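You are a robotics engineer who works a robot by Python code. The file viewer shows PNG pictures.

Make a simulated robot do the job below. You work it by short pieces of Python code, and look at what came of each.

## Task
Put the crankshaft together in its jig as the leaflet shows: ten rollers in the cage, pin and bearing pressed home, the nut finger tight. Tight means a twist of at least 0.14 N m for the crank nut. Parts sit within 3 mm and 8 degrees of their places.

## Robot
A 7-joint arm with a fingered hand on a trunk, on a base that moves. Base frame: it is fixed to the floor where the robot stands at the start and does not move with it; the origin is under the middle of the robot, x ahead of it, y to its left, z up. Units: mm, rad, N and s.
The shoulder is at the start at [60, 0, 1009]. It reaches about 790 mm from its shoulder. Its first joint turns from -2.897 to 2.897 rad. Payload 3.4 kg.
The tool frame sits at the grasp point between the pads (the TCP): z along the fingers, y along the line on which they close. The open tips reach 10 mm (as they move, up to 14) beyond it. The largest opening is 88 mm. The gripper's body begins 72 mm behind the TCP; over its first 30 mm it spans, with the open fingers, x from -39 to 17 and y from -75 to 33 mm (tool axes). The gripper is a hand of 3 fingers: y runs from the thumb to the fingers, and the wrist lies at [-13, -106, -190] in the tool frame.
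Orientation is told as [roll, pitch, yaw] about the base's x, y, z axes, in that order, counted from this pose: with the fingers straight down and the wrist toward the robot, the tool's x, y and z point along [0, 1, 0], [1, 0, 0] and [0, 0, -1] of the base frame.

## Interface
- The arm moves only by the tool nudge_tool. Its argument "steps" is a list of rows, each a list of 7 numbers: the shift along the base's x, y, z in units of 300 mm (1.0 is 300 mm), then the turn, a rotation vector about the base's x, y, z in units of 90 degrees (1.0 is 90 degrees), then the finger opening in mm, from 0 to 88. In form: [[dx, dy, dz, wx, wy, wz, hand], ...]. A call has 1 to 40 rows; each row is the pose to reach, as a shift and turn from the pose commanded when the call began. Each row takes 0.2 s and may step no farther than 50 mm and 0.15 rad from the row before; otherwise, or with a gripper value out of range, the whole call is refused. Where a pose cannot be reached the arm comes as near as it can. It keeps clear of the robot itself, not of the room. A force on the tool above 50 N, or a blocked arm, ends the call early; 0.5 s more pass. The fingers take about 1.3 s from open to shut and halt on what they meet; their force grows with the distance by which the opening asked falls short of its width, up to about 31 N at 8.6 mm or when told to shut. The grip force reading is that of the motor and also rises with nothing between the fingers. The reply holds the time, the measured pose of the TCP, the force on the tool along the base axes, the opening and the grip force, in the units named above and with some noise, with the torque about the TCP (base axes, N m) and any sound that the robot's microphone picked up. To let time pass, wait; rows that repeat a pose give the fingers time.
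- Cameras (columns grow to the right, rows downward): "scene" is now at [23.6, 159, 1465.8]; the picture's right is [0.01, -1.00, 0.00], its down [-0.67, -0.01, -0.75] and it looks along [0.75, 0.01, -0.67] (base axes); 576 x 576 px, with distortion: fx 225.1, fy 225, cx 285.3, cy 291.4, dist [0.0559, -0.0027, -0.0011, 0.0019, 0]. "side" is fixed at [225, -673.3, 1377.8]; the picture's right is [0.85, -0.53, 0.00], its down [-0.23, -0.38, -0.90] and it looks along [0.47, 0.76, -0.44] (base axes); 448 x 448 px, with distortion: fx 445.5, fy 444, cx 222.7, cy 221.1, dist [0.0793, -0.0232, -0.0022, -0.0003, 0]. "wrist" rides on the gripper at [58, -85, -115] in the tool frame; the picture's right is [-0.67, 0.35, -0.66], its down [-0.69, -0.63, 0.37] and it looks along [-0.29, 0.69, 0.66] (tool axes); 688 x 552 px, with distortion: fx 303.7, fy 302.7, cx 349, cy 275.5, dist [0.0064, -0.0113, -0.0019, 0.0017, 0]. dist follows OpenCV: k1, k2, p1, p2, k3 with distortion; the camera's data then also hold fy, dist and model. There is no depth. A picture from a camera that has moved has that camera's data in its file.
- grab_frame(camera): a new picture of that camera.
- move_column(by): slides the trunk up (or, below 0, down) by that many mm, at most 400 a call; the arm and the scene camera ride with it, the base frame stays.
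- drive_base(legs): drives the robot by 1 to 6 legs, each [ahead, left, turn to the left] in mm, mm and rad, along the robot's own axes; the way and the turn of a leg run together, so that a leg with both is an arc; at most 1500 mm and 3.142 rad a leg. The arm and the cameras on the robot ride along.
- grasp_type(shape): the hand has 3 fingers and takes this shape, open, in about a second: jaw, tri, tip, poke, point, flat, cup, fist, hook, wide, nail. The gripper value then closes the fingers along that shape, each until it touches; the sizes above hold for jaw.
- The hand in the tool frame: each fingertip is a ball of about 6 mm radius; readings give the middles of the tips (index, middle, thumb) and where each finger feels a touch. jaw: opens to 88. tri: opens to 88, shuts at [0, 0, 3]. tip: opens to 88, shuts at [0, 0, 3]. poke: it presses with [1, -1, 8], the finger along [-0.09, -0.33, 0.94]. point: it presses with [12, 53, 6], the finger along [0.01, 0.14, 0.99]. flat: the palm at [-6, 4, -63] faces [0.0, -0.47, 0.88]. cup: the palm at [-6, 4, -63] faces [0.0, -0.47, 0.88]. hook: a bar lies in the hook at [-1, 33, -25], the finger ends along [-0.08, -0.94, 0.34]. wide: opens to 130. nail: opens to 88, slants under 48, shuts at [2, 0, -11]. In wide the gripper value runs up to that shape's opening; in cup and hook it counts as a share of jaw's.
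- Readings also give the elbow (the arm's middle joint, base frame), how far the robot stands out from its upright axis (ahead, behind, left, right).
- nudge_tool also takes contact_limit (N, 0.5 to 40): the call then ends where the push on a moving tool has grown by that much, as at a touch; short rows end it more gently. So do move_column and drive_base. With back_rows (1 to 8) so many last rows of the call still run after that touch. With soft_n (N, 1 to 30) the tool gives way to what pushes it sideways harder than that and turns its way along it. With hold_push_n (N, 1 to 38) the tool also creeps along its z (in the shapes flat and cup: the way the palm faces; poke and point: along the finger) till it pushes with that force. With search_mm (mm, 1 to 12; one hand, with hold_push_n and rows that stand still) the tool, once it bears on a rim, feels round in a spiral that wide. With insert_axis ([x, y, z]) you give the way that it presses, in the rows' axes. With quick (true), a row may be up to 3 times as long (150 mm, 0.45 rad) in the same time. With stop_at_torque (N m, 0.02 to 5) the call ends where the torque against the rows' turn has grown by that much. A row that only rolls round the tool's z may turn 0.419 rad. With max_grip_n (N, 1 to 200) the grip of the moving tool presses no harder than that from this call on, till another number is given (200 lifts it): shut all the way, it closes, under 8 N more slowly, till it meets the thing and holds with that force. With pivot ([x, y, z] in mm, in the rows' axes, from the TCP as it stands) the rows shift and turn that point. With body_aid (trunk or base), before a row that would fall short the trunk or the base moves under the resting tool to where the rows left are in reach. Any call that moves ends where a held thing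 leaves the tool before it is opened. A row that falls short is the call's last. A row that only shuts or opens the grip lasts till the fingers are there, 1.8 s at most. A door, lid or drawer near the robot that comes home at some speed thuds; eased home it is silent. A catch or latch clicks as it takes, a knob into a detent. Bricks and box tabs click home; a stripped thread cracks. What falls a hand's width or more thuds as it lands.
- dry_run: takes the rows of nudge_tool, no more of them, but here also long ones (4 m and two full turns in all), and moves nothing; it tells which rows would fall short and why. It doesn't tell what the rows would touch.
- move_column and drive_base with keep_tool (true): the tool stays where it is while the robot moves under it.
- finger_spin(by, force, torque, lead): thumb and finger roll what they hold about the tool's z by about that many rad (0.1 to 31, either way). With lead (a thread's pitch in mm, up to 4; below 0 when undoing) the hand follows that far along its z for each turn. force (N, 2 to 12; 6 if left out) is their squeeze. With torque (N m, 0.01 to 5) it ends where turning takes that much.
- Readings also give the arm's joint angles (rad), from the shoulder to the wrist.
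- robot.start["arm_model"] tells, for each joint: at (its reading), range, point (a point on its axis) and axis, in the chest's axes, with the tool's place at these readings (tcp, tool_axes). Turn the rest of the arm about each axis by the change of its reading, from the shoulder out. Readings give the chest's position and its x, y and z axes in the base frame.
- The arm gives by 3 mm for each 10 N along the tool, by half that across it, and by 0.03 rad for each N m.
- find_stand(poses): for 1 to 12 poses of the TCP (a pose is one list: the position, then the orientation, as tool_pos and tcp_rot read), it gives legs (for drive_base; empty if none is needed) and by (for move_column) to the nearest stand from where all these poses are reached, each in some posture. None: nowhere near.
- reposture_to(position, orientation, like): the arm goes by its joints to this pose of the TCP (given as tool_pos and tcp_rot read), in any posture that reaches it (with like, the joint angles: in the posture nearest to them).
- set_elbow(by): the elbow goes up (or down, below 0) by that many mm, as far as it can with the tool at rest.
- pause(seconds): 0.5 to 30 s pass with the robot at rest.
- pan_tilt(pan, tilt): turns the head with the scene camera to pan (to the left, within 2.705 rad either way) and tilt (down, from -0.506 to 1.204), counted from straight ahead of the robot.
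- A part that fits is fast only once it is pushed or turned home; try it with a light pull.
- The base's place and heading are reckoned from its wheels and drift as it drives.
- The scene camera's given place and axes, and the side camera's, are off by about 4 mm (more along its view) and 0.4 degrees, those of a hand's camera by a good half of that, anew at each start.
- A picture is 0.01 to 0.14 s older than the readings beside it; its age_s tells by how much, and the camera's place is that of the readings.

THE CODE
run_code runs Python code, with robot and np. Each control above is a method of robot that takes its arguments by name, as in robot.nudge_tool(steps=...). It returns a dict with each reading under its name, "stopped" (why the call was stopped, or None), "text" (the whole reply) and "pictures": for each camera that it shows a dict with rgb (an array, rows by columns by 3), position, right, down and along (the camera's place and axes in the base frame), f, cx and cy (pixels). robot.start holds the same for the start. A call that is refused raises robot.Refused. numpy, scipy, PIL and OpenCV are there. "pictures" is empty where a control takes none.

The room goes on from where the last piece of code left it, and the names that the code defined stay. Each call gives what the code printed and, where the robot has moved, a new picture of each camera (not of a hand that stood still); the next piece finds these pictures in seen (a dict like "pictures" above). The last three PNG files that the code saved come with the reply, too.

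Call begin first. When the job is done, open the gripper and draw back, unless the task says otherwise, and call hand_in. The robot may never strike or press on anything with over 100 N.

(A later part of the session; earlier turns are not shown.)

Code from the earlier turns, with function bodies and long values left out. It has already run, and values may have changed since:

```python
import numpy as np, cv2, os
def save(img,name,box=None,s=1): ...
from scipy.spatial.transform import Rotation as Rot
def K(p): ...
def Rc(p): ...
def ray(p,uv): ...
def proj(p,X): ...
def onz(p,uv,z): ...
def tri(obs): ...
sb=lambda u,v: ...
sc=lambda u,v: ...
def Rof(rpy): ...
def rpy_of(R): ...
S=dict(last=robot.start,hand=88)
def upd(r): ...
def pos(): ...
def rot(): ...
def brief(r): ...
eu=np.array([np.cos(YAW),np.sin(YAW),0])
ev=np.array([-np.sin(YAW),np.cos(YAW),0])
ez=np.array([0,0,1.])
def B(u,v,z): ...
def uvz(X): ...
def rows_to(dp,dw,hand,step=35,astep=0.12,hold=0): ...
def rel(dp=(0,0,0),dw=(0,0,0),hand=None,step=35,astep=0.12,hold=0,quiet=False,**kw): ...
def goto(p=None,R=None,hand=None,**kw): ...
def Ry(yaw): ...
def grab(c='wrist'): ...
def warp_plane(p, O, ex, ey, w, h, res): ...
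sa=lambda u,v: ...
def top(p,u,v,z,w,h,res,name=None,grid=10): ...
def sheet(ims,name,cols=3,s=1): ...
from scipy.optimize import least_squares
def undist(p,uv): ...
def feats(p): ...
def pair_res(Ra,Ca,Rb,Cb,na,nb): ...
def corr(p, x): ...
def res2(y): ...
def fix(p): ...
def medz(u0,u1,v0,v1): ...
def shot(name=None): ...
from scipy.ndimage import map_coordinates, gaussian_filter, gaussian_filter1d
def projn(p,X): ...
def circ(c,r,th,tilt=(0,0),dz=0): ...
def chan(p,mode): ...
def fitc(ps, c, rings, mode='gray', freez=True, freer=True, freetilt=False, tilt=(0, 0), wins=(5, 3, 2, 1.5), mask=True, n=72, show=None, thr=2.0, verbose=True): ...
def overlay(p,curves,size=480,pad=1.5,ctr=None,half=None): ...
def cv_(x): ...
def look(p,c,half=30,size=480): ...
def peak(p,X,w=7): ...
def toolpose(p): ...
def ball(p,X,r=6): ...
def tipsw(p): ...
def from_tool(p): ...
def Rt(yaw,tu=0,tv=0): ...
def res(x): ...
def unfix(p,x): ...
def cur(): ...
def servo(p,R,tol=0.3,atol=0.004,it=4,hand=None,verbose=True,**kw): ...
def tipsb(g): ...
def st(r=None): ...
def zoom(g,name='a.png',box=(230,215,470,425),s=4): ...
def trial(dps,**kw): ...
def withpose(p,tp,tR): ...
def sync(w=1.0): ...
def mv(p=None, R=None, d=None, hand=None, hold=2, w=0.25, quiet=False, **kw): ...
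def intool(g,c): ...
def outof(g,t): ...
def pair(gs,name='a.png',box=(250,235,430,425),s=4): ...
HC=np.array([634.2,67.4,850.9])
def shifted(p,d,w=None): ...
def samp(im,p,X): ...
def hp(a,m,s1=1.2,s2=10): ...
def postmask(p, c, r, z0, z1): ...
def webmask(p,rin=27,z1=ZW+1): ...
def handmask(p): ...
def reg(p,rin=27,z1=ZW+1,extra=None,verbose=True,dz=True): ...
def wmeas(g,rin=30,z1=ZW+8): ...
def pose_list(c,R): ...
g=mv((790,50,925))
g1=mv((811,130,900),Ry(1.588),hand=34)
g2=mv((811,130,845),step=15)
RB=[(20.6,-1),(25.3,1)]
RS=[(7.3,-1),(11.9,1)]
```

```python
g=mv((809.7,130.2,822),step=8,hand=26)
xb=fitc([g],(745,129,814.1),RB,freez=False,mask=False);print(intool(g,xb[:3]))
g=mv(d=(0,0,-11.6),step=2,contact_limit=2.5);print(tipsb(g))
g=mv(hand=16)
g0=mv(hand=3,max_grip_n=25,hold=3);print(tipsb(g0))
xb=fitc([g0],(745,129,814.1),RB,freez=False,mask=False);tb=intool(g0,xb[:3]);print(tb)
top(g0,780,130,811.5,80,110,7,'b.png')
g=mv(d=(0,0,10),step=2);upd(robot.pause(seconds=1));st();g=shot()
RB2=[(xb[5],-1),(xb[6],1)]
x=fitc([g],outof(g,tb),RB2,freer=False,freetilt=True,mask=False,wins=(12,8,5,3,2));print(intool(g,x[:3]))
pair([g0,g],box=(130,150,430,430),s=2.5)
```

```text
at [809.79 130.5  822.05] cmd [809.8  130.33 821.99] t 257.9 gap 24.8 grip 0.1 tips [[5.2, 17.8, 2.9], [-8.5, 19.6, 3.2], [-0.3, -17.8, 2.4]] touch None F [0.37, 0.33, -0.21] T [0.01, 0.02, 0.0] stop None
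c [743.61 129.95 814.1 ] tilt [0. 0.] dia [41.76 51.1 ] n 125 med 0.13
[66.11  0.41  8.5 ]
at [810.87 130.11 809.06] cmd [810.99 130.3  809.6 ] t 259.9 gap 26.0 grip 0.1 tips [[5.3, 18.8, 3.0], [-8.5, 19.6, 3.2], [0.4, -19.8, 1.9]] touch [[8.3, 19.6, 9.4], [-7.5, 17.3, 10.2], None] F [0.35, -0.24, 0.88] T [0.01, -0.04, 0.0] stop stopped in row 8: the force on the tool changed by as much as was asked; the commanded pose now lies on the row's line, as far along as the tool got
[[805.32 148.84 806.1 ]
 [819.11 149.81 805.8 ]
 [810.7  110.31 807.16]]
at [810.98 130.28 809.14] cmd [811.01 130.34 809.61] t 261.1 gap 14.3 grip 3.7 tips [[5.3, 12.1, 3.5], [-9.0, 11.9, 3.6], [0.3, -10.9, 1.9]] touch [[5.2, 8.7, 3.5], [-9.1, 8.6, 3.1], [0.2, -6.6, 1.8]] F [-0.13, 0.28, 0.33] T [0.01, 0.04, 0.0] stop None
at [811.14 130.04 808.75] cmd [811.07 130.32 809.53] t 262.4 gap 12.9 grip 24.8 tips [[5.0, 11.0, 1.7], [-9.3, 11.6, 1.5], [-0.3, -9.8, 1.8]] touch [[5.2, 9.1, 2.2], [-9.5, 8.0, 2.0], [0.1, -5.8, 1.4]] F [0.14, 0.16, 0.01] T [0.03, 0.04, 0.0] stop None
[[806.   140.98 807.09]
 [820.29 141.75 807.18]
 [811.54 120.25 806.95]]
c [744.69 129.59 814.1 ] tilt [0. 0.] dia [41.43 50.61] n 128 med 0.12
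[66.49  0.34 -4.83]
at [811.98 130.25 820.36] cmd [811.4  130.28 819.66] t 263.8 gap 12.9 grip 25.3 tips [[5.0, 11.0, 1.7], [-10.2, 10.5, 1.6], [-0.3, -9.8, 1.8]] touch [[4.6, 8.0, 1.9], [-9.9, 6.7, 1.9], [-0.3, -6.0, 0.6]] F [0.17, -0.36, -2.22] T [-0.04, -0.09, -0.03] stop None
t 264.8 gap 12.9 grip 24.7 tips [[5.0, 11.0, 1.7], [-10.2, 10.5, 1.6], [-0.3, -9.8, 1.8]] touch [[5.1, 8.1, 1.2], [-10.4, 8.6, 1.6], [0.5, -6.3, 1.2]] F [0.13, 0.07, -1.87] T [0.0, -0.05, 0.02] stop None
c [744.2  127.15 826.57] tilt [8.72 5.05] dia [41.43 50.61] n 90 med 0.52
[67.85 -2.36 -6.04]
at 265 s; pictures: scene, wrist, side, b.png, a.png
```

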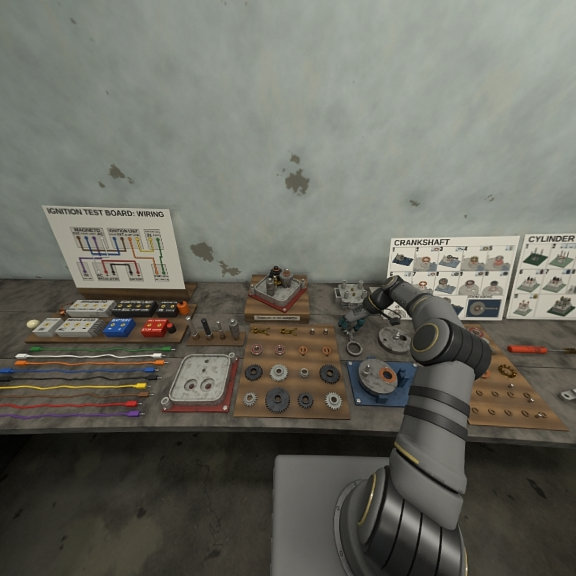

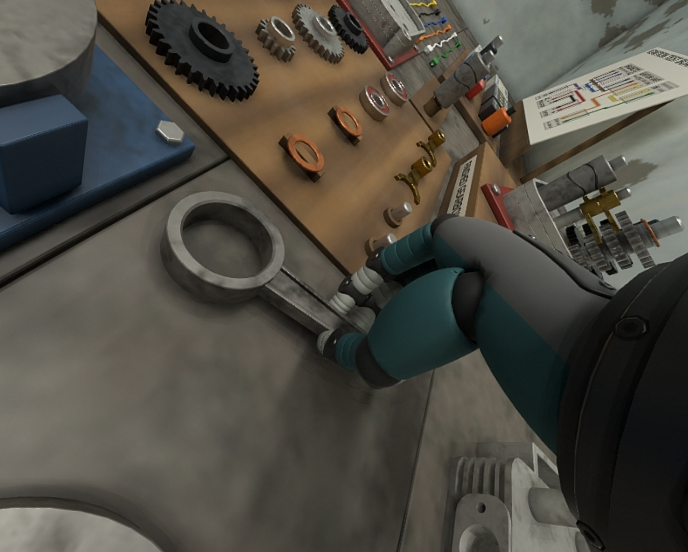

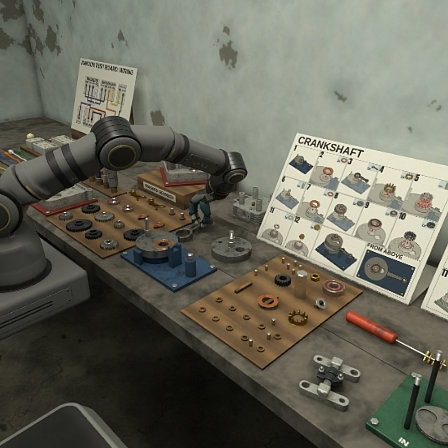

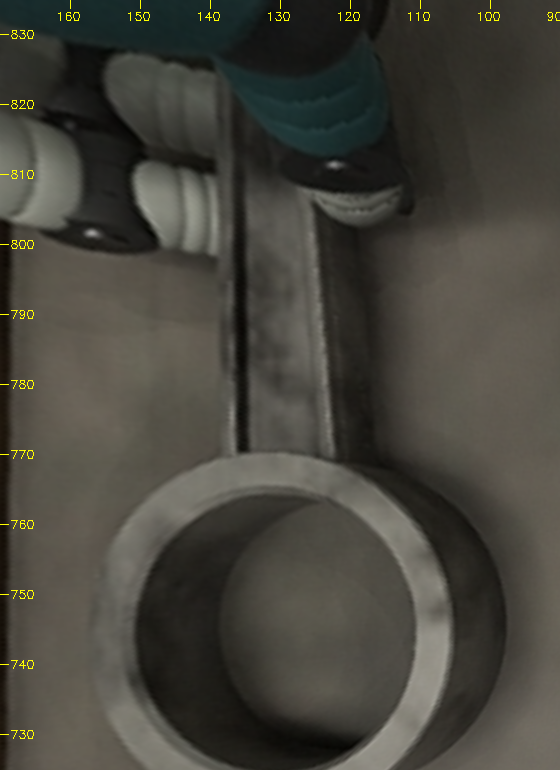

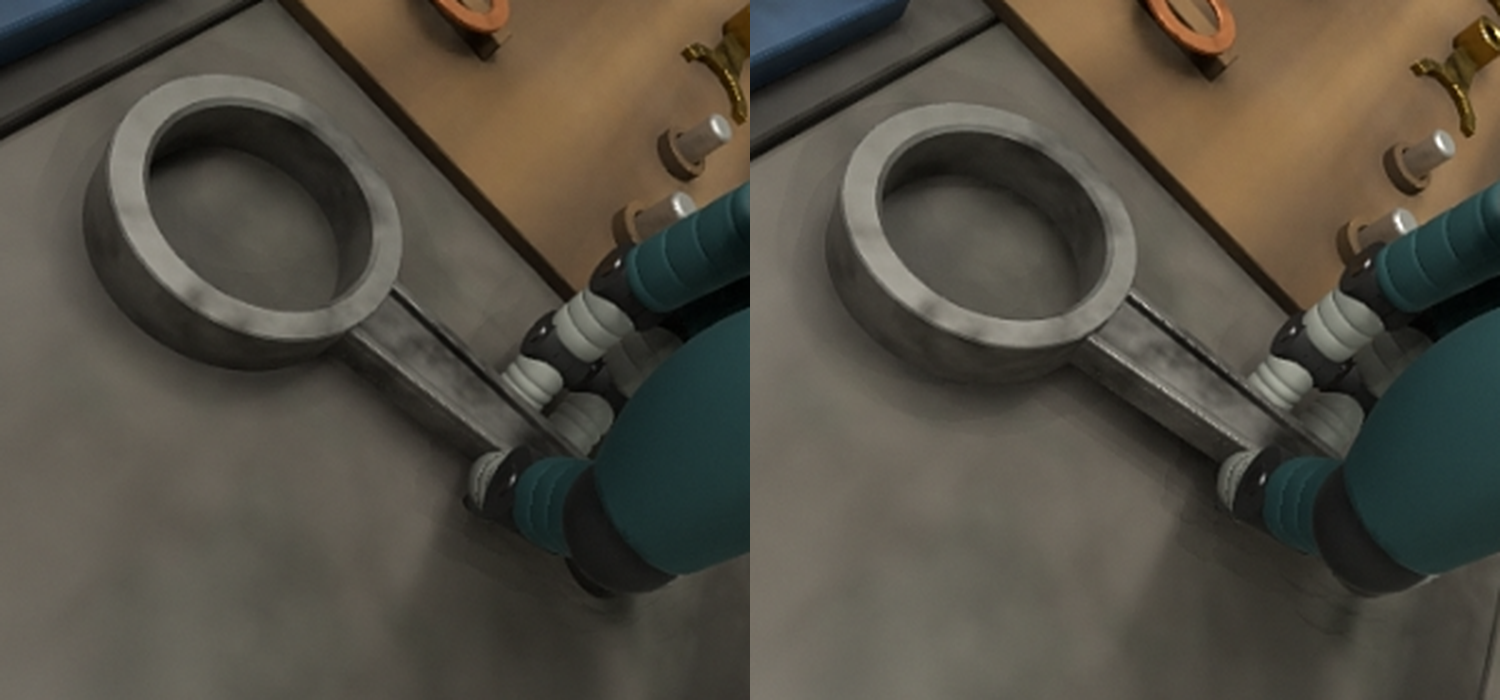

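```python
g=mv(d=(0,0,25),step=4)
def fitbest(g,c,rings,tilts,**kw):
    best=None
    for tl in tilts:
        for dz in kw.get('dzs',(0,-3)):
            x=fitc([g],np.array(c)+[0,0,dz],rings,freer=False,freetilt=True,tilt=tl,mask=kw.get('mask',False),wins=(8,5,3,2),verbose=False,mode=kw.get('mode','gray'))
            sc=score(g,x,rings,kw.get('mode','gray'))
            if best is None or sc>best[0]: best=(sc,x)
    x=best[1];print('best %.1f'%best[0],x[:3],'tilt',np.degrees(x[3:5]));return x
def score(g,x,rings,mode='gray'):
    im=gaussian_filter(chan(g,mode),0.5);t_=np.linspace(0,2*np.pi,90,endpoint=False);s=0
    for j,rg in enumerate(rings):
        dz=rg[2] if len(rg)>2 else 0
        a=projn(g,circ(x[:3],x[5+j]-0.4,t_,x[3:5],dz));b=projn(g,circ(x[:3],x[5+j]+0.4,t_,x[3:5],dz))
        d=map_coordinates(im,a.T[::-1],order=1)-map_coordinates(im,b.T[::-1],order=1)
        s+=np.mean(np.clip(d*rg[1] if rg[1] else abs(d),-15,15))
    return s
x=fitbest(g,outof(g,tb),RB2,[(a,b) for a in (-0.1,0,0.1,0.2) for b in (-0.1,0,0.1)])
print(intool(g,x[:3]))
th=np.linspace(0,2*np.pi,60,endpoint=False)
save(overlay(g,cv_(x),size=900,half=130,ctr=np.array([260,280])),'a.png')
```

```text
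at [810.59 130.13 844.03] cmd [811.19 130.32 844.6 ] t 266.9 gap 11.2 grip 25.1 tips [[7.8, 9.5, 1.1], [-8.3, 12.8, 3.0], [-0.6, -9.2, 1.0]] touch [[7.9, 6.8, 1.5], [-8.8, 8.9, 2.3], [1.2, -6.2, 1.2]] F [-0.25, -0.23, -2.09] T [0.06, -0.05, -0.04] stop None
best 8.4 [744.55 119.93 852.79] tilt [-5.36 18.25]
[66.23 -9.4  -8.27]
at 267 s; pictures: scene, wrist, side, a.png
```

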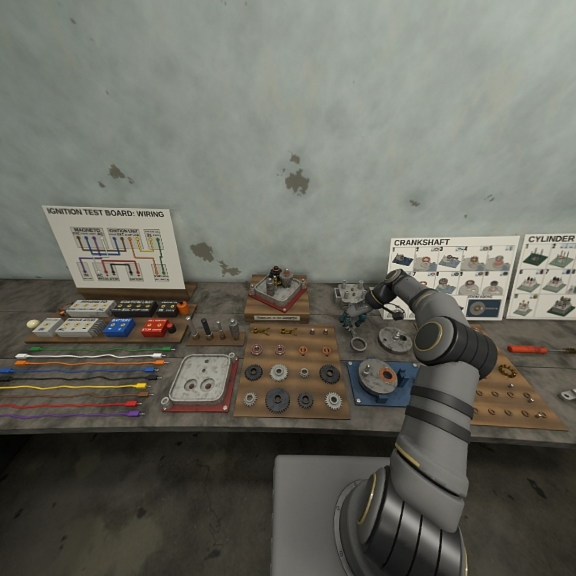

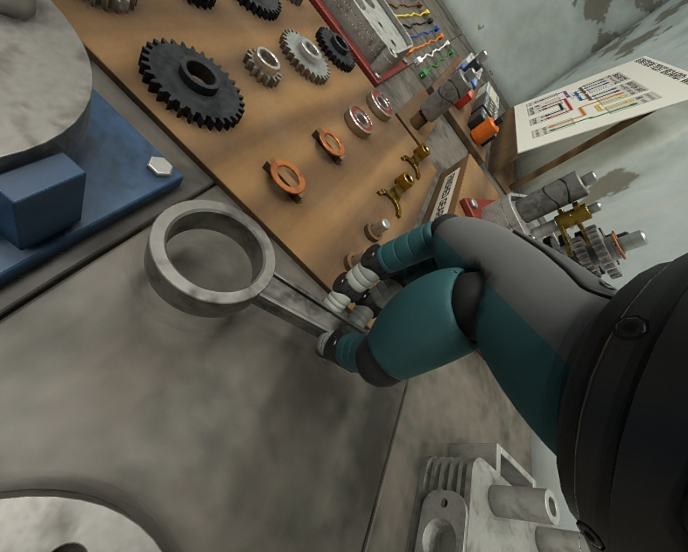

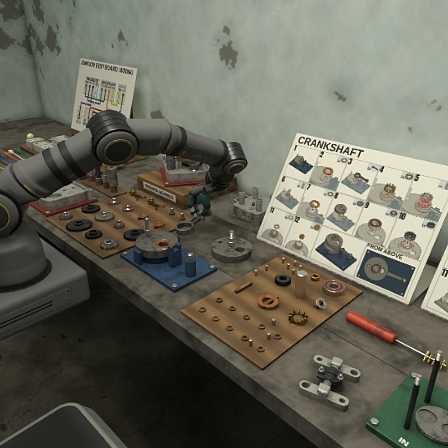

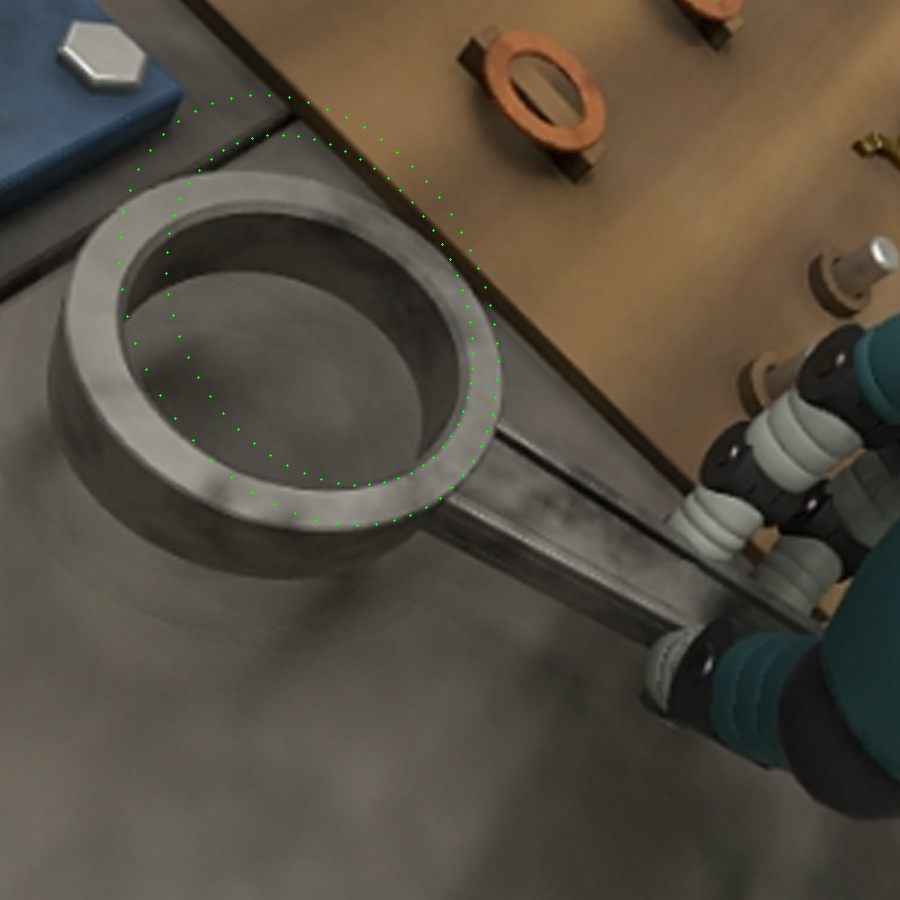

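```python
def fit_pts(g,pts,r,c0,tilt0=(0,0)):
    t_=np.linspace(0,2*np.pi,720,endpoint=False);pts=np.array(pts,float)
    def f(y):
        a=projn(g,circ(y[:3],r,t_,y[3:5]));return np.linalg.norm(a[None]-pts[:,None],axis=2).min(1)
    so=least_squares(f,np.r_[c0,tilt0],diff_step=None,x_scale=[1,1,1,.05,.05],jac=lambda y:np.stack([(f(y+np.eye(5)[i]*h)-f(y-np.eye(5)[i]*h))/2/h for i,h in enumerate([.05,.05,.05,.002,.002])],1));return so.x
pts=(np.array([(64,320),(100,212),(230,172),(370,207),(470,295),(501,390),(455,490),(310,529),(170,475),(85,392)])-450)/(450/130)+[260,280]
y=fit_pts(g,pts,25.3,(746,118,842));print(y)
x=fitc([g],y[:3],RB2,freer=False,freetilt=True,tilt=y[3:5],mask=False,wins=(3,2,2));print(intool(g,x[:3]),score(g,x,RB2))
ga=g
upd(robot.pause(seconds=2));st();g=shot()
x=fitc([g],x[:3],RB2,freer=False,freetilt=True,tilt=x[3:5],mask=False,wins=(5,3,2,2));print(intool(g,x[:3]),score(g,x,RB2))
save(overlay(g,cv_(x),size=900,half=130,ctr=np.array([260,280])),'a.png')
```

```text
[743.92 119.23 844.81  -0.08  -0.1 ]
c [743.75 121.03 842.16] tilt [-1.01 -5.58] dia [41.43 50.61] n 131 med 0.13
[66.93 -8.28  2.37] 28.870548
t 268.9 gap 11.1 grip 25.3 tips [[6.1, 10.0, 2.1], [-7.4, 10.9, 1.5], [0.5, -10.3, 1.6]] touch [[6.6, 7.1, 1.9], [-8.3, 7.4, 2.2], [2.0, -5.6, 0.9]] F [-0.2, -0.08, -2.1] T [0.0, -0.07, -0.01] stop None
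c [742.64 121.45 843.48] tilt [  7.67 -15.71] dia [41.43 50.61] n 78 med 0.48
[68.07 -7.92  1.04] 8.476828
at 269 s; pictures: scene, wrist, side, a.png
```

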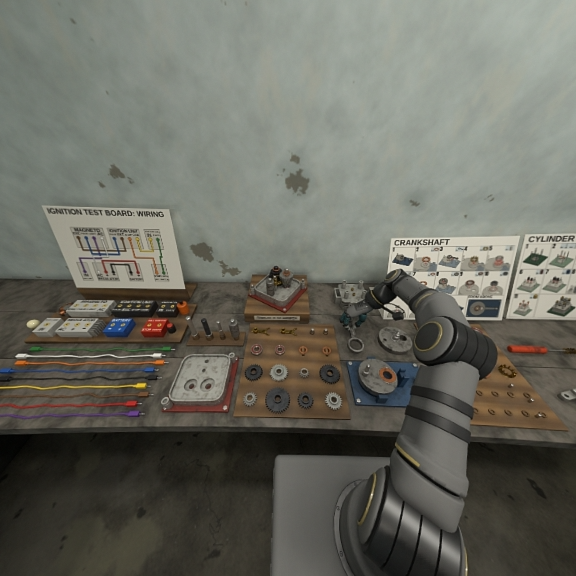

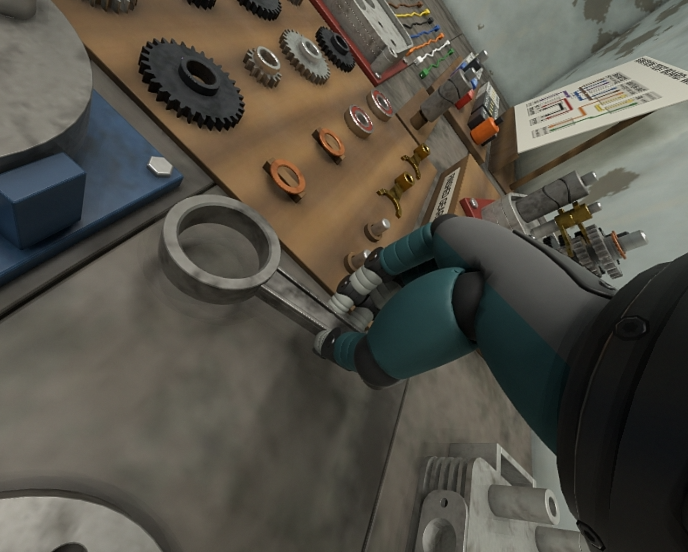

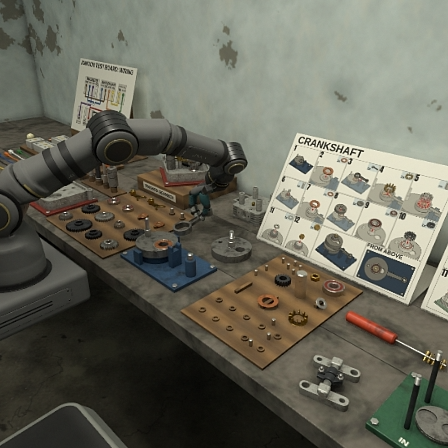

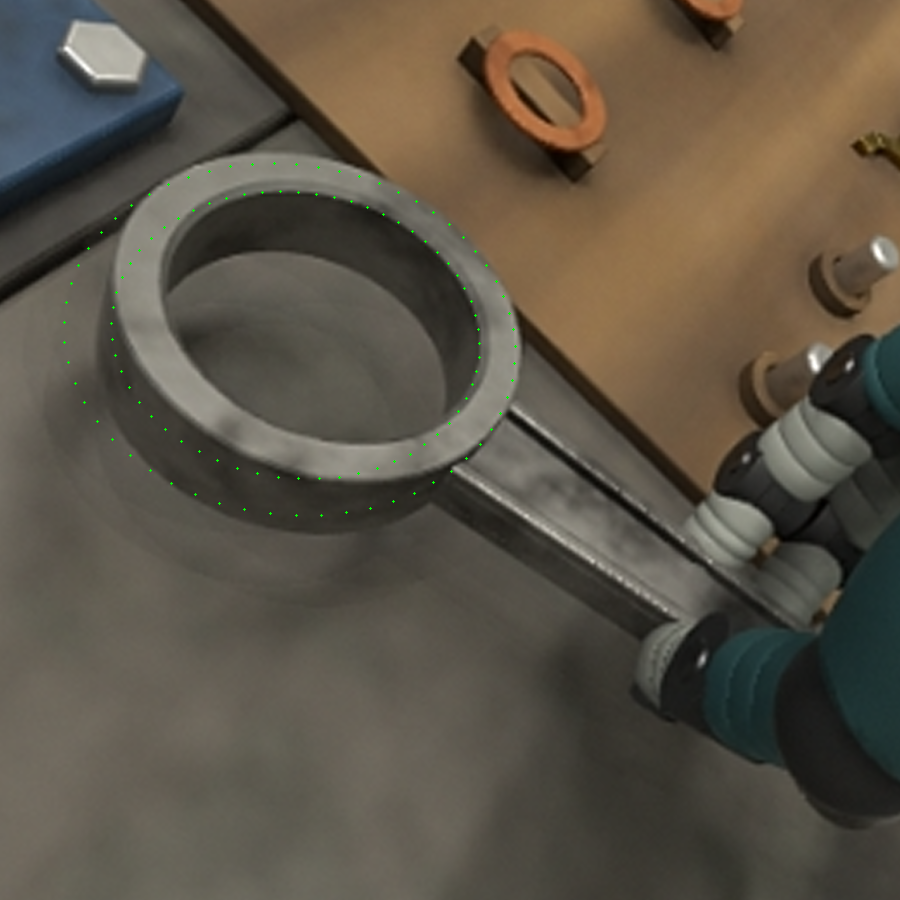

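```python
def rodfit(g,verbose=True):
    tp,tR=toolpose(g);cands=[]
    for yy in np.arange(-14,14.1,1.5):
        for zz in np.arange(-7,14,1.5):
            for roll in (-0.12,0,0.12):
                c=np.array([np.sqrt(67**2-yy**2-(zz+5)**2),yy,zz]);n=np.array([(zz+5)/67,roll,-1.]);n=uvz(tR@n);n/=n[2]
                x=np.r_[outof(g,c),-n[1],n[0],RB2[0][0],RB2[1][0]]
                cands.append(x)
    im=gaussian_filter(chan(g,'gray'),1.0);t_=np.linspace(0,2*np.pi,40,endpoint=False);sc=[]
    for x in cands:
        P_=[map_coordinates(im,projn(g,circ(x[:3],r,t_,x[3:5])).T[::-1],order=1) for r in (19,23,27)]
        sc.append(np.mean(np.clip(P_[1]-P_[0],-25,25))+np.mean(np.clip(P_[1]-P_[2],-25,25)))
    best=None
    for i in np.argsort(sc)[-4:]:
        x=fitc([g],cands[i][:3],RB2,freer=False,freetilt=True,tilt=cands[i][3:5],mask=False,wins=(4,3,2,2),verbose=False);s=score(g,x,RB2)
        if best is None or s>best[0]: best=(s,x)
    x=best[1]
    if verbose: print('rod score %.1f'%best[0],'c',x[:3],'tilt',np.degrees(x[3:5]),'in tool',intool(g,x[:3]))
    return x
gs=[]
for i in range(4):
    upd(robot.pause(seconds=0.5));gs.append(shot());print(S['last']['fingertips'],S['last']['grip_force'])
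for q in gs: rodfit(q)
```

```text
[[6.1, 10.0, 2.1], [-7.4, 10.9, 1.5], [0.5, -10.3, 1.6]] 25.3
[[6.1, 10.0, 2.1], [-7.4, 10.9, 1.5], [0.5, -10.3, 1.6]] 25.0
[[6.1, 10.0, 2.1], [-7.4, 10.9, 1.5], [0.5, -10.3, 1.6]] 25.1
[[6.1, 10.0, 2.1], [-7.4, 10.9, 1.5], [0.5, -10.3, 1.6]] 25.2
rod score 26.9 c [742.73 129.84 839.02] tilt [-1.09 -7.91] in tool [67.84  0.47  5.5 ]
rod score 26.9 c [742.74 129.84 839.  ] tilt [-1.08 -7.85] in tool [67.84  0.47  5.51]
rod score 27.1 c [742.75 129.83 839.03] tilt [-1.14 -7.83] in tool [67.83  0.46  5.49]
rod score 26.8 c [742.74 129.84 839.01] tilt [-1.07 -7.88] in tool [67.83  0.47  5.51]
at 271 s; pictures: scene, wrist, side
```

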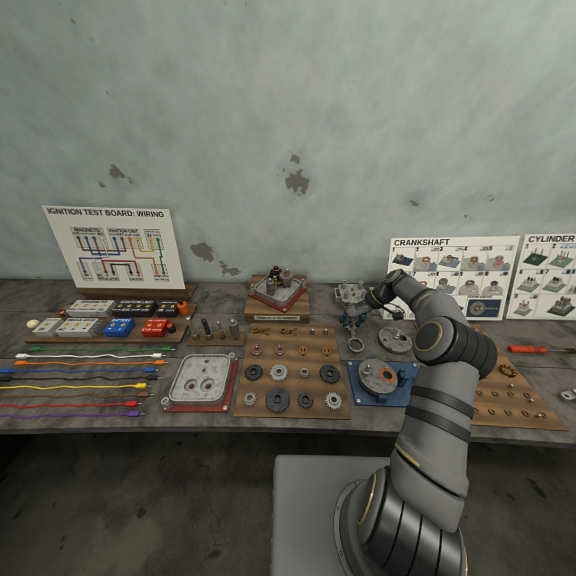

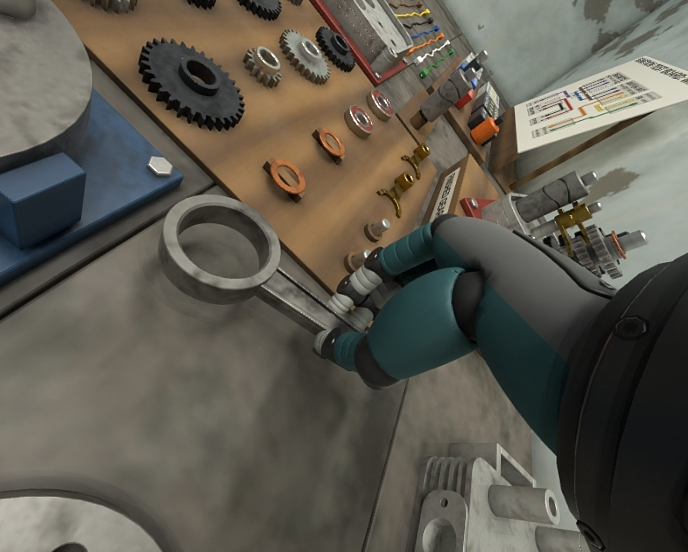

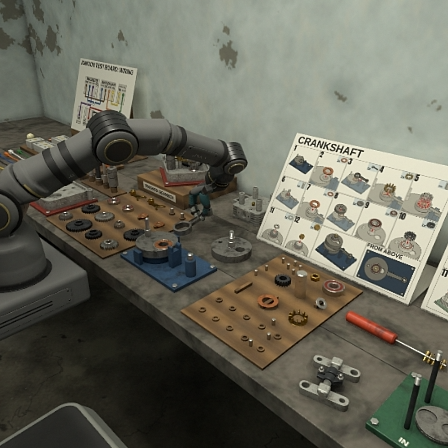

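```python
def nrm(v): v=np.array(v,float);return v/np.linalg.norm(v)
def rodframe(g,x):
    tp,tR=toolpose(g);n=Rot.from_rotvec(x[3]*eu+x[4]*ev).as_matrix()@ez;c=B(*x[:3])
    # shank direction from the flange edges in the picture
    a0=(tp+tR@np.array([0,0.5,1.5]))-c;a0=nrm(a0-n*(a0@n));b0=np.cross(n,a0)
    return c,a0,n
def align(g,a,n,A,N=ez):
    F=np.c_[a,np.cross(n,a),n];G=np.c_[A,np.cross(N,A),N];return G@F.T@toolpose(g)[1]
AJ=nrm(B(633.45-634.2,-32.15-67.4,0))
x=rodfit(g);c,a,n=rodframe(g,x)
def shankview(g,c,a,n,name):
    im=warp_plane(g,c+a*35-n*2.5,a,-np.cross(n,a),70,36,14).copy();H=im.shape[0]
    for s in (-7,0,7): cv2.line(im,(0,int(H/2+s*14)),(im.shape[1],int(H/2+s*14)),(0,255,0),1)
    save(im,name)
shankview(g,c,a,n,'b.png')
Rp=align(g,a,n,AJ);tbr=intool(g,x[:3]);print(rpy_of(Rp))
g=mv(d=(0,0,70),step=6)
tgt=HC+[0,0,55]-uvz(Rp@tbr);print(tgt)
g=mv((720,40,915),Rp,step=8,astep=0.045);upd(robot.pause(seconds=1));g=shot();x=rodfit(g)
```

```text
rod score 27.0 c [742.75 129.84 839.02] tilt [-1.11 -7.9 ] in tool [67.83  0.47  5.49]
[ 0.15 -0.02  0.21]
at [811.63 129.79 914.06] cmd [811.18 130.19 914.56] t 273.8 gap 10.8 grip 24.9 tips [[3.7, 9.5, 1.8], [-8.5, 11.4, 2.2], [-0.4, -9.9, 0.5]] touch [[3.5, 7.2, 1.4], [-9.3, 6.8, 2.1], [-0.2, -5.8, 1.1]] F [-0.01, 0.0, -1.86] T [0.01, -0.07, 0.01] stop None
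[633.16  -0.51 901.52]
at [718.39  39.44 915.06] cmd [719.65  39.96 915.08] t 281.7 gap 9.8 grip 25.3 tips [[5.6, 10.8, 2.0], [-10.2, 10.2, 3.3], [-0.5, -9.8, 0.9]] touch [[5.8, 7.1, 2.4], [-9.9, 7.6, 3.2], [-0.3, -6.2, 2.2]] F [-0.15, 0.04, -2.21] T [-0.03, -0.02, 0.02] stop None
rod score 24.1 c [710.78 106.   908.91] tilt [-10.6    0.78] in tool [64.92 -8.16 15.5 ]
at 283 s; pictures: scene, wrist, side, b.png
```

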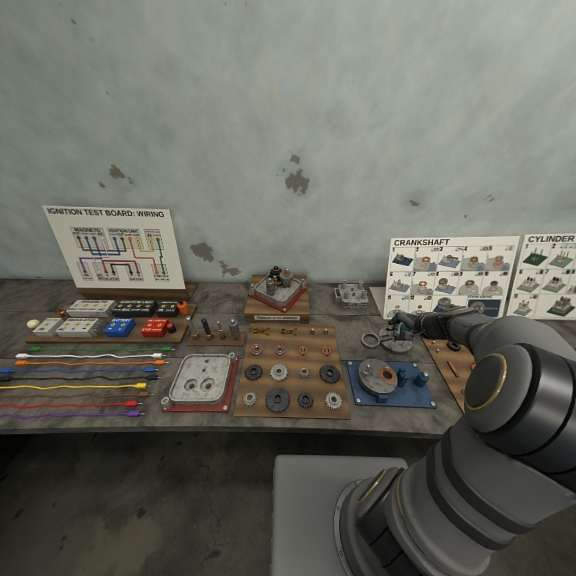

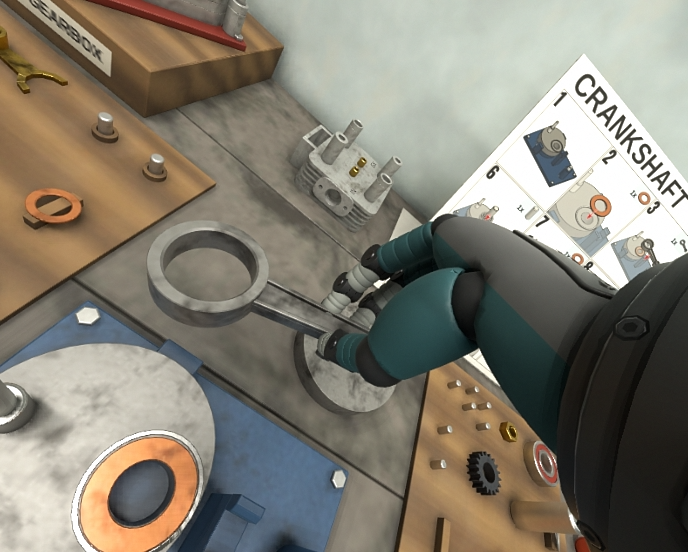

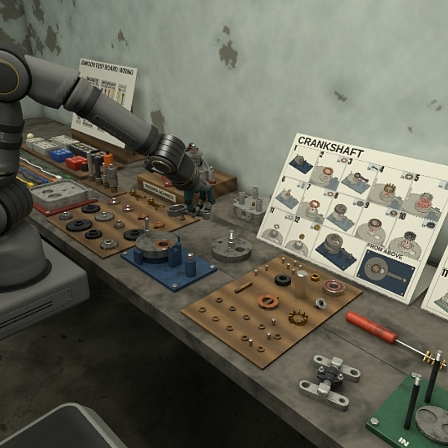

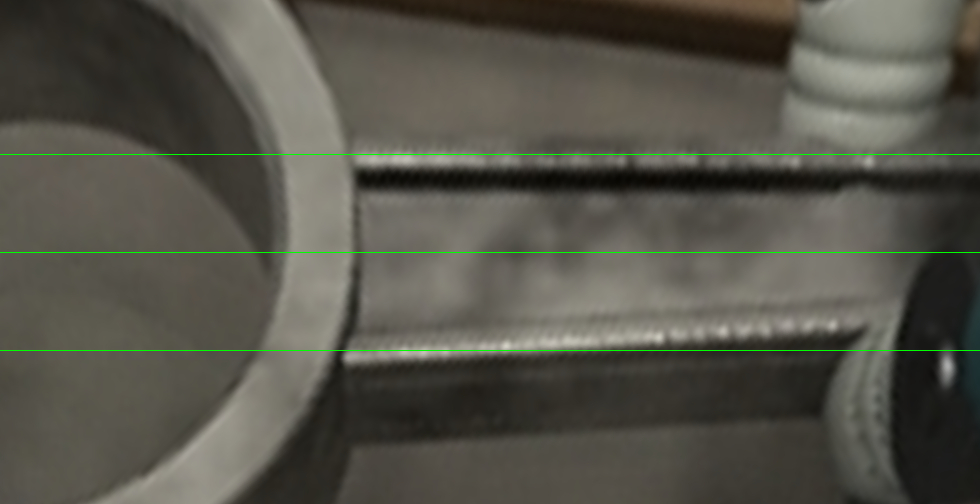

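```python
def rodfit(g,verbose=True,yr=(-14,14),zr=(-7,26)):
    tp,tR=toolpose(g);cands=[]
    for yy in np.arange(yr[0],yr[1]+.1,1.5):
        for zz in np.arange(zr[0],zr[1]+.1,1.5):
            for roll in (-0.1,0.0,0.1):
                c=np.array([np.sqrt(67.5**2-yy**2-(zz)**2),yy,zz]);k=np.arcsin((zz+5)/68);n=np.array([np.sin(k),roll,-np.cos(k)]);n=uvz(tR@n)
                cands.append(np.r_[outof(g,c),-np.arcsin(n[1]),np.arcsin(n[0]),RB2[0][0],RB2[1][0]])
    im=gaussian_filter(chan(g,'gray'),1.0);t_=np.linspace(0,2*np.pi,40,endpoint=False);sc=[]
    for x in cands:
        P_=[map_coordinates(im,projn(g,circ(x[:3],r,t_,x[3:5])).T[::-1],order=1) for r in (19,23,27)]
        sc.append(np.mean(np.clip(P_[1]-P_[0],-25,25))+np.mean(np.clip(P_[1]-P_[2],-25,25)))
    best=None
    for i in np.argsort(sc)[-4:]:
        x=fitc([g],cands[i][:3],RB2,freer=False,freetilt=True,tilt=cands[i][3:5],mask=False,wins=(4,3,2,2),verbose=False);s=score(g,x,RB2)
        if best is None or s>best[0]: best=(s,x)
    x=best[1]
    if verbose: print('rod score %.1f'%best[0],'c',x[:3],'tilt',np.degrees(x[3:5]),'in tool',intool(g,x[:3]))
    return x
g=shot();x=rodfit(g)
upd(robot.pause(seconds=2));st();g=shot();x=rodfit(g)
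print(S['last']['joint angles'],S['last']['elbow'])
```

```text
rod score 24.2 c [710.77 106.   908.94] tilt [-10.61   0.76] in tool [64.93 -8.18 15.47]
t 284.7 gap 6.4 grip 15.6 tips [[7.3, 10.5, 3.2], [-10.3, 6.9, 3.1], [-0.1, -8.6, 1.8]] touch [[6.0, 7.5, 3.0], [-6.9, 7.9, -2.2], [1.2, -3.8, 2.9]] F [0.16, 0.19, -1.41] T [-0.01, 0.01, -0.01] stop None
rod score 3.5 c [722.4  108.04 917.18] tilt [-10.43 -10.54] in tool [68.15  3.73  8.4 ]
[0.929, 0.154, 0.34, 2.08, 0.836, 0.564, -1.185] [340.8, 223.8, 1260.5]
at 285 s; pictures: scene, wrist, side
```

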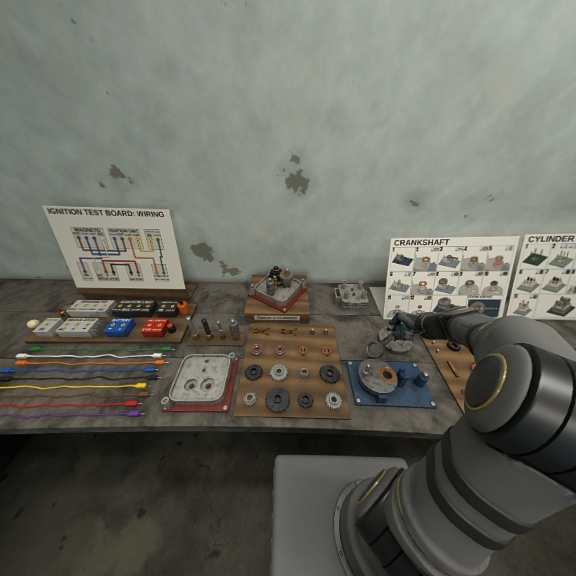

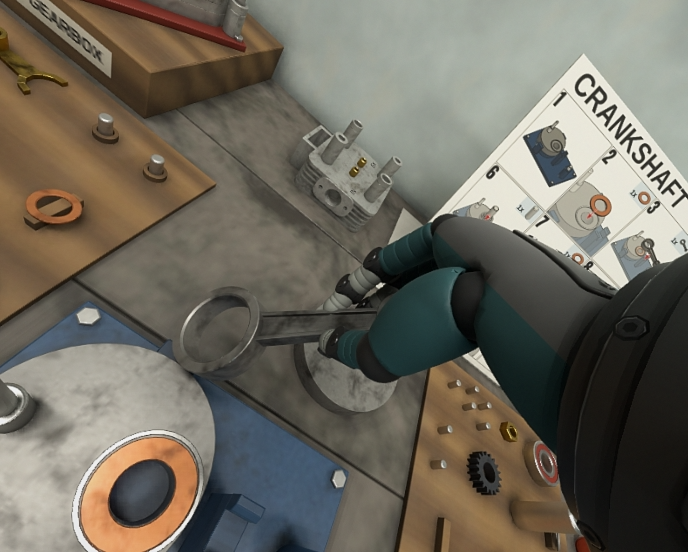

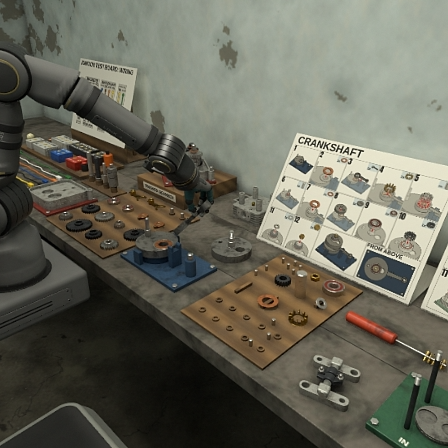

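```python
g=mv((815,88,905),step=12,hold=0)
ga=g
g=mv(d=(0,0,-75),step=5,contact_limit=1.2,hold=0)
save(grab('side')['rgb'],'a.png',(150,150,290,270),6)
```

```text
at [815.37  89.46 905.41] cmd [815.25  88.23 905.22] t 287.1 gap 6.4 grip 12.2 tips [[6.2, 9.2, 3.4], [-8.7, 4.9, 1.4], [1.3, -9.5, 1.7]] touch [[5.4, 6.9, 3.1], None, [1.6, -6.5, 3.2]] F [0.4, 0.4, -1.0] T [-0.02, 0.01, -0.03] stop None
at [814.88  89.09 892.55] cmd [815.03  89.07 892.81] t 288.5 gap 5.5 grip 12.1 tips [[4.8, 11.0, 3.9], [-9.4, 2.9, 1.1], [1.3, -9.5, 1.7]] touch [[4.9, 7.1, 3.9], [-4.1, 1.6, -0.3], [1.7, -5.5, 3.0]] F [0.7, 0.2, -0.7] T [-0.03, 0.03, 0.0] stop stopped in row 5: the force on the tool changed by as much as was asked; the commanded pose now lies on the row's line, as far along as the tool got
at 289 s; pictures: scene, wrist, side, a.png
```

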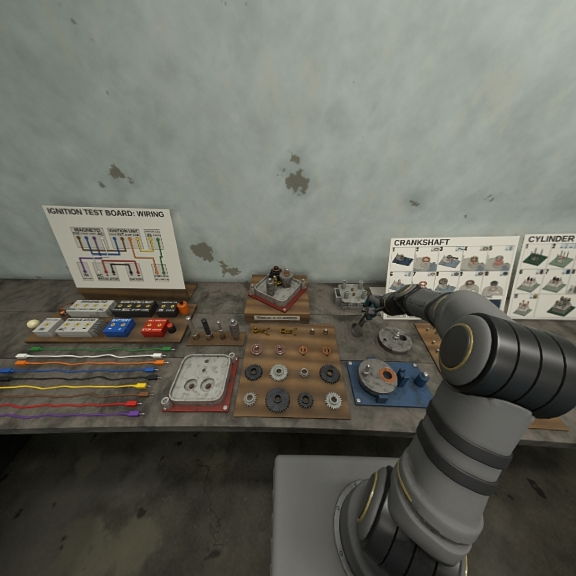

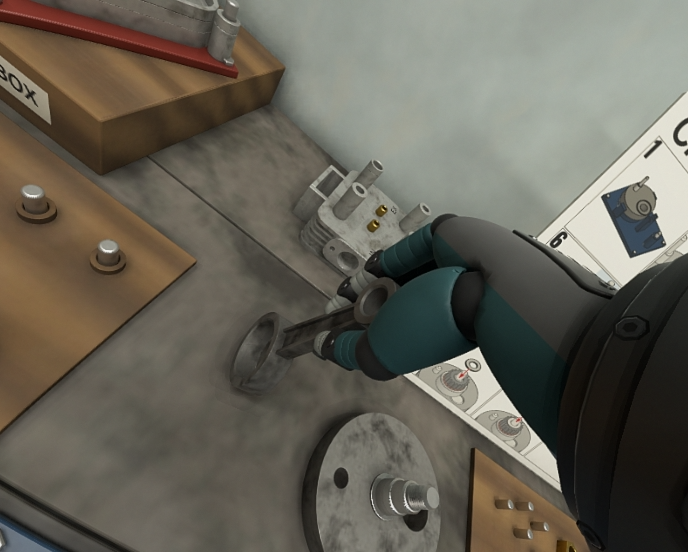

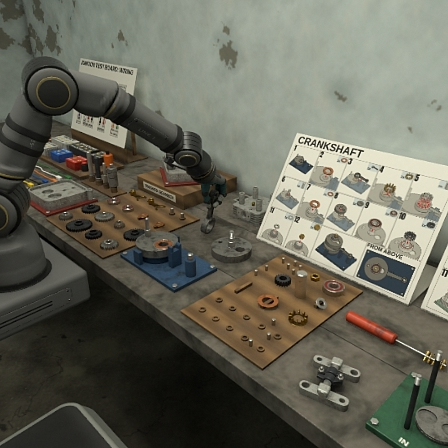

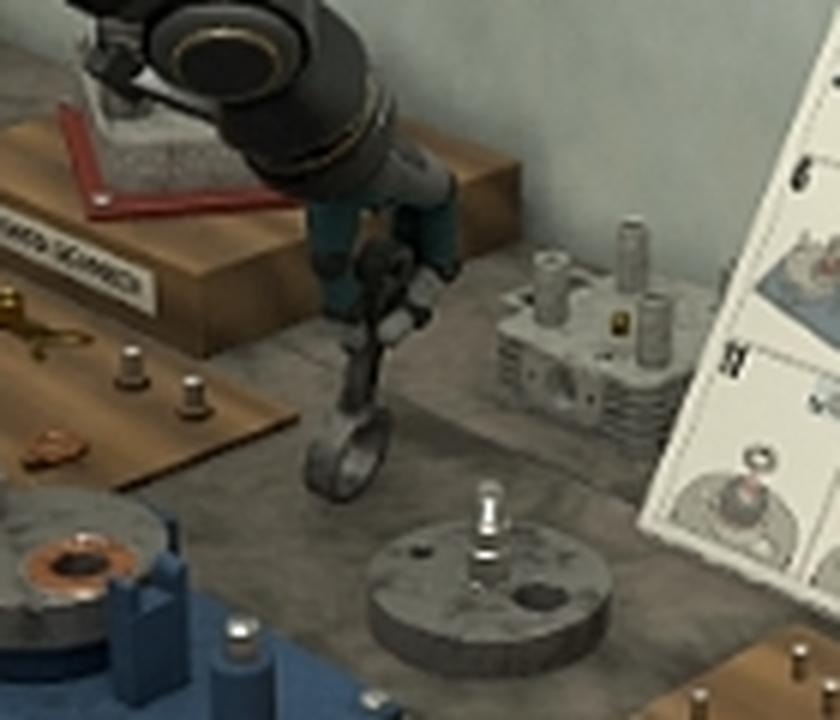

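```python
gs_=grab('side');g=shot()
X,e=tri([(g,(257,352)),(gs_,(207.3,225.3))]);print(uvz(X),e)
save(g['rgb'],'a.png',(210,260,410,420),5)
im=gaussian_filter(chan(g,'gray'),0.8);t_=np.linspace(0,2*np.pi,48,endpoint=False)
def tilt_of(n): 
    ax=np.cross([0,0,1],n);return (ax/np.linalg.norm(ax)*np.arccos(n[2]))[:2]
ims=[]
for az in (40,60,120,140):
    n=np.array([np.cos(np.radians(az))*0.97,np.sin(np.radians(az))*0.97,0.24]);tl=tilt_of(n)
    cs=[circ(uvz(X),25,t_,tl,7),circ(uvz(X),25,t_,tl,-7)]
    ims+=[overlay(g,cs,400,half=60),overlay(gs_,cs,400,half=20)]
sheet(ims,'b.png',4)
```

```text
[812.87 108.88 822.64] [1.1, 1.1]
at 289 s; pictures: a.png, b.png
```

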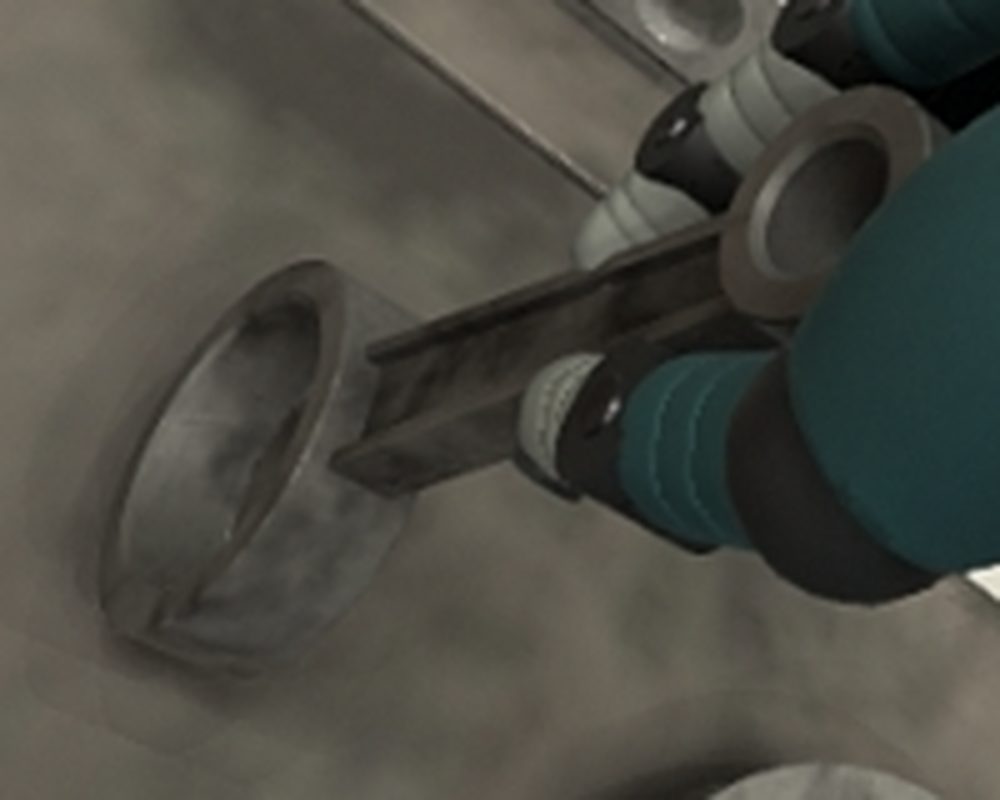

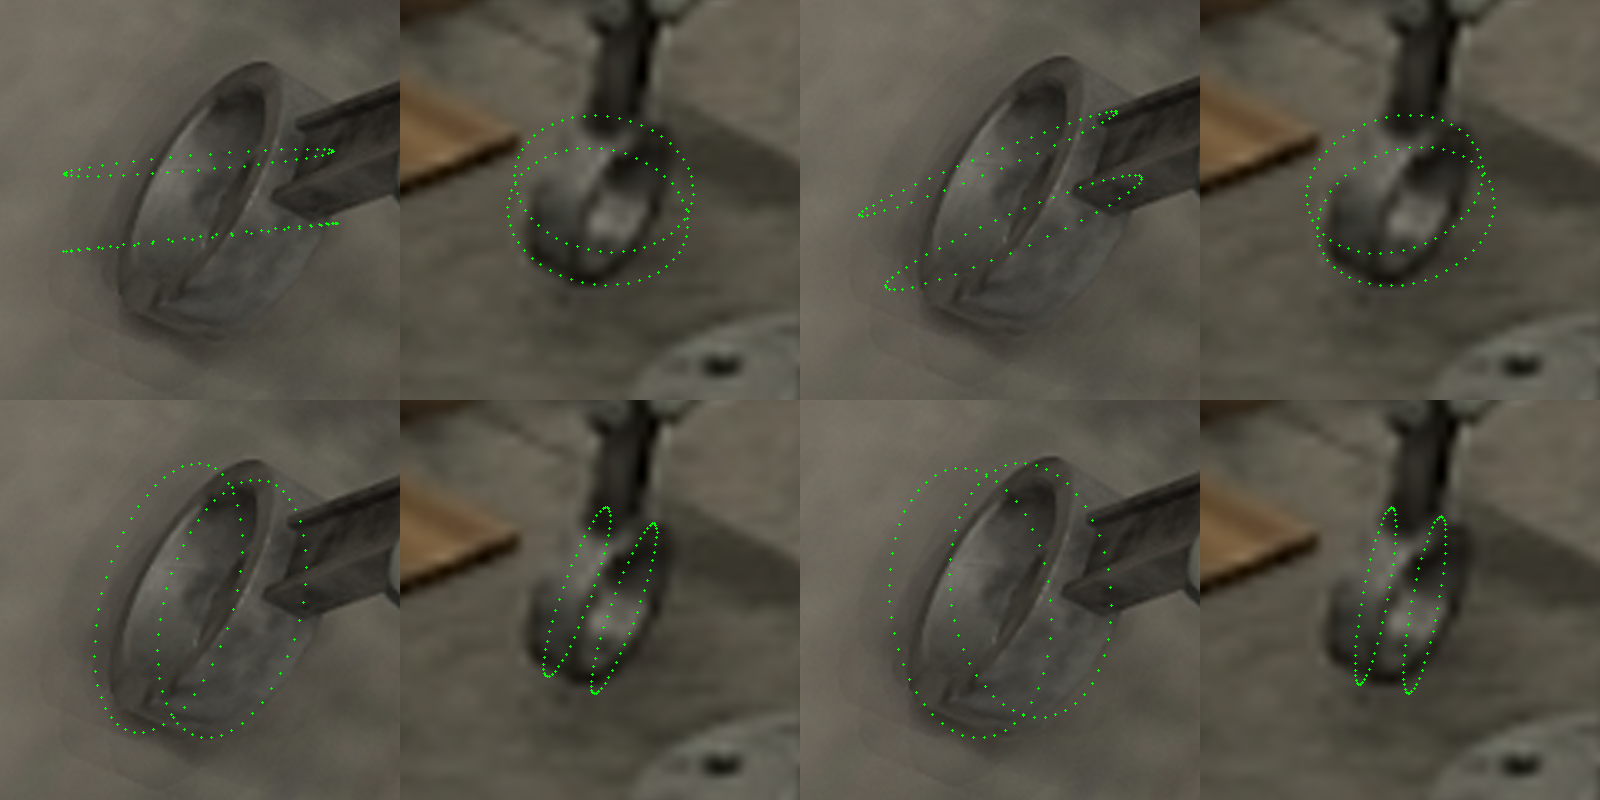

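```python
def path(pts,R=None,hand=None,**kw):
    if hand is None: hand=S['hand']
    dw=np.zeros(3) if R is None else Rot.from_matrix(R@S['cR'].T).as_rotvec()
    rows=[[float(v) for v in list((B(*p)-S['cp'])/300)+list(dw*(i+1)/len(pts)/(np.pi/2))+[hand]] for i,p in enumerate(pts)]
    r=upd(robot.nudge_tool(steps=rows,**kw));S['hand']=hand
    S['cp']=B(*pts[-1]);S['cR']=Rot.from_rotvec(dw).as_matrix()@S['cR']
    g=sync(1.0 if r['stopped'] else 0.25);print('at',uvz(toolpose(g)[0]),end=' ');st(r);return g
c0=uvz(S['cp'])
pts=[(815+ (77-a)*0.12,110-91*np.cos(np.radians(a)),802.5+91*np.sin(np.radians(a))) for a in np.arange(73,29,-4)]
print(np.array(pts))
g=path(pts,Ry(0.0),contact_limit=6)
save(grab('side')['rgb'],'a.png',(150,150,290,270),6)
```

```text
[[815.48  83.39 889.52]
 [815.96  77.39 887.46]
 [816.44  71.54 884.97]
 [816.92  65.88 882.09]
 [817.4   60.44 878.82]
 [817.88  55.23 875.18]
 [818.36  50.3  871.18]
 [818.84  45.65 866.85]
 [819.32  41.32 862.2 ]
 [819.8   37.32 857.27]
 [820.28  33.68 852.06]]
at [817.86  66.88 886.47] t 290.4 gap 6.2 grip 9.7 tips [[5.7, 10.0, 3.7], [-9.3, 3.7, 1.1], [1.3, -9.5, 1.7]] touch [[5.9, 6.9, 3.4], [-4.4, 3.9, -1.0], [2.5, -7.1, 2.2]] F [0.6, -0.4, 2.4] T [0.04, 0.0, 0.0] stop stopped in row 5: the force on the tool changed by as much as was asked; the commanded pose now lies on the row's line, as far along as the tool got
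at 290 s; pictures: scene, wrist, side, a.png
```

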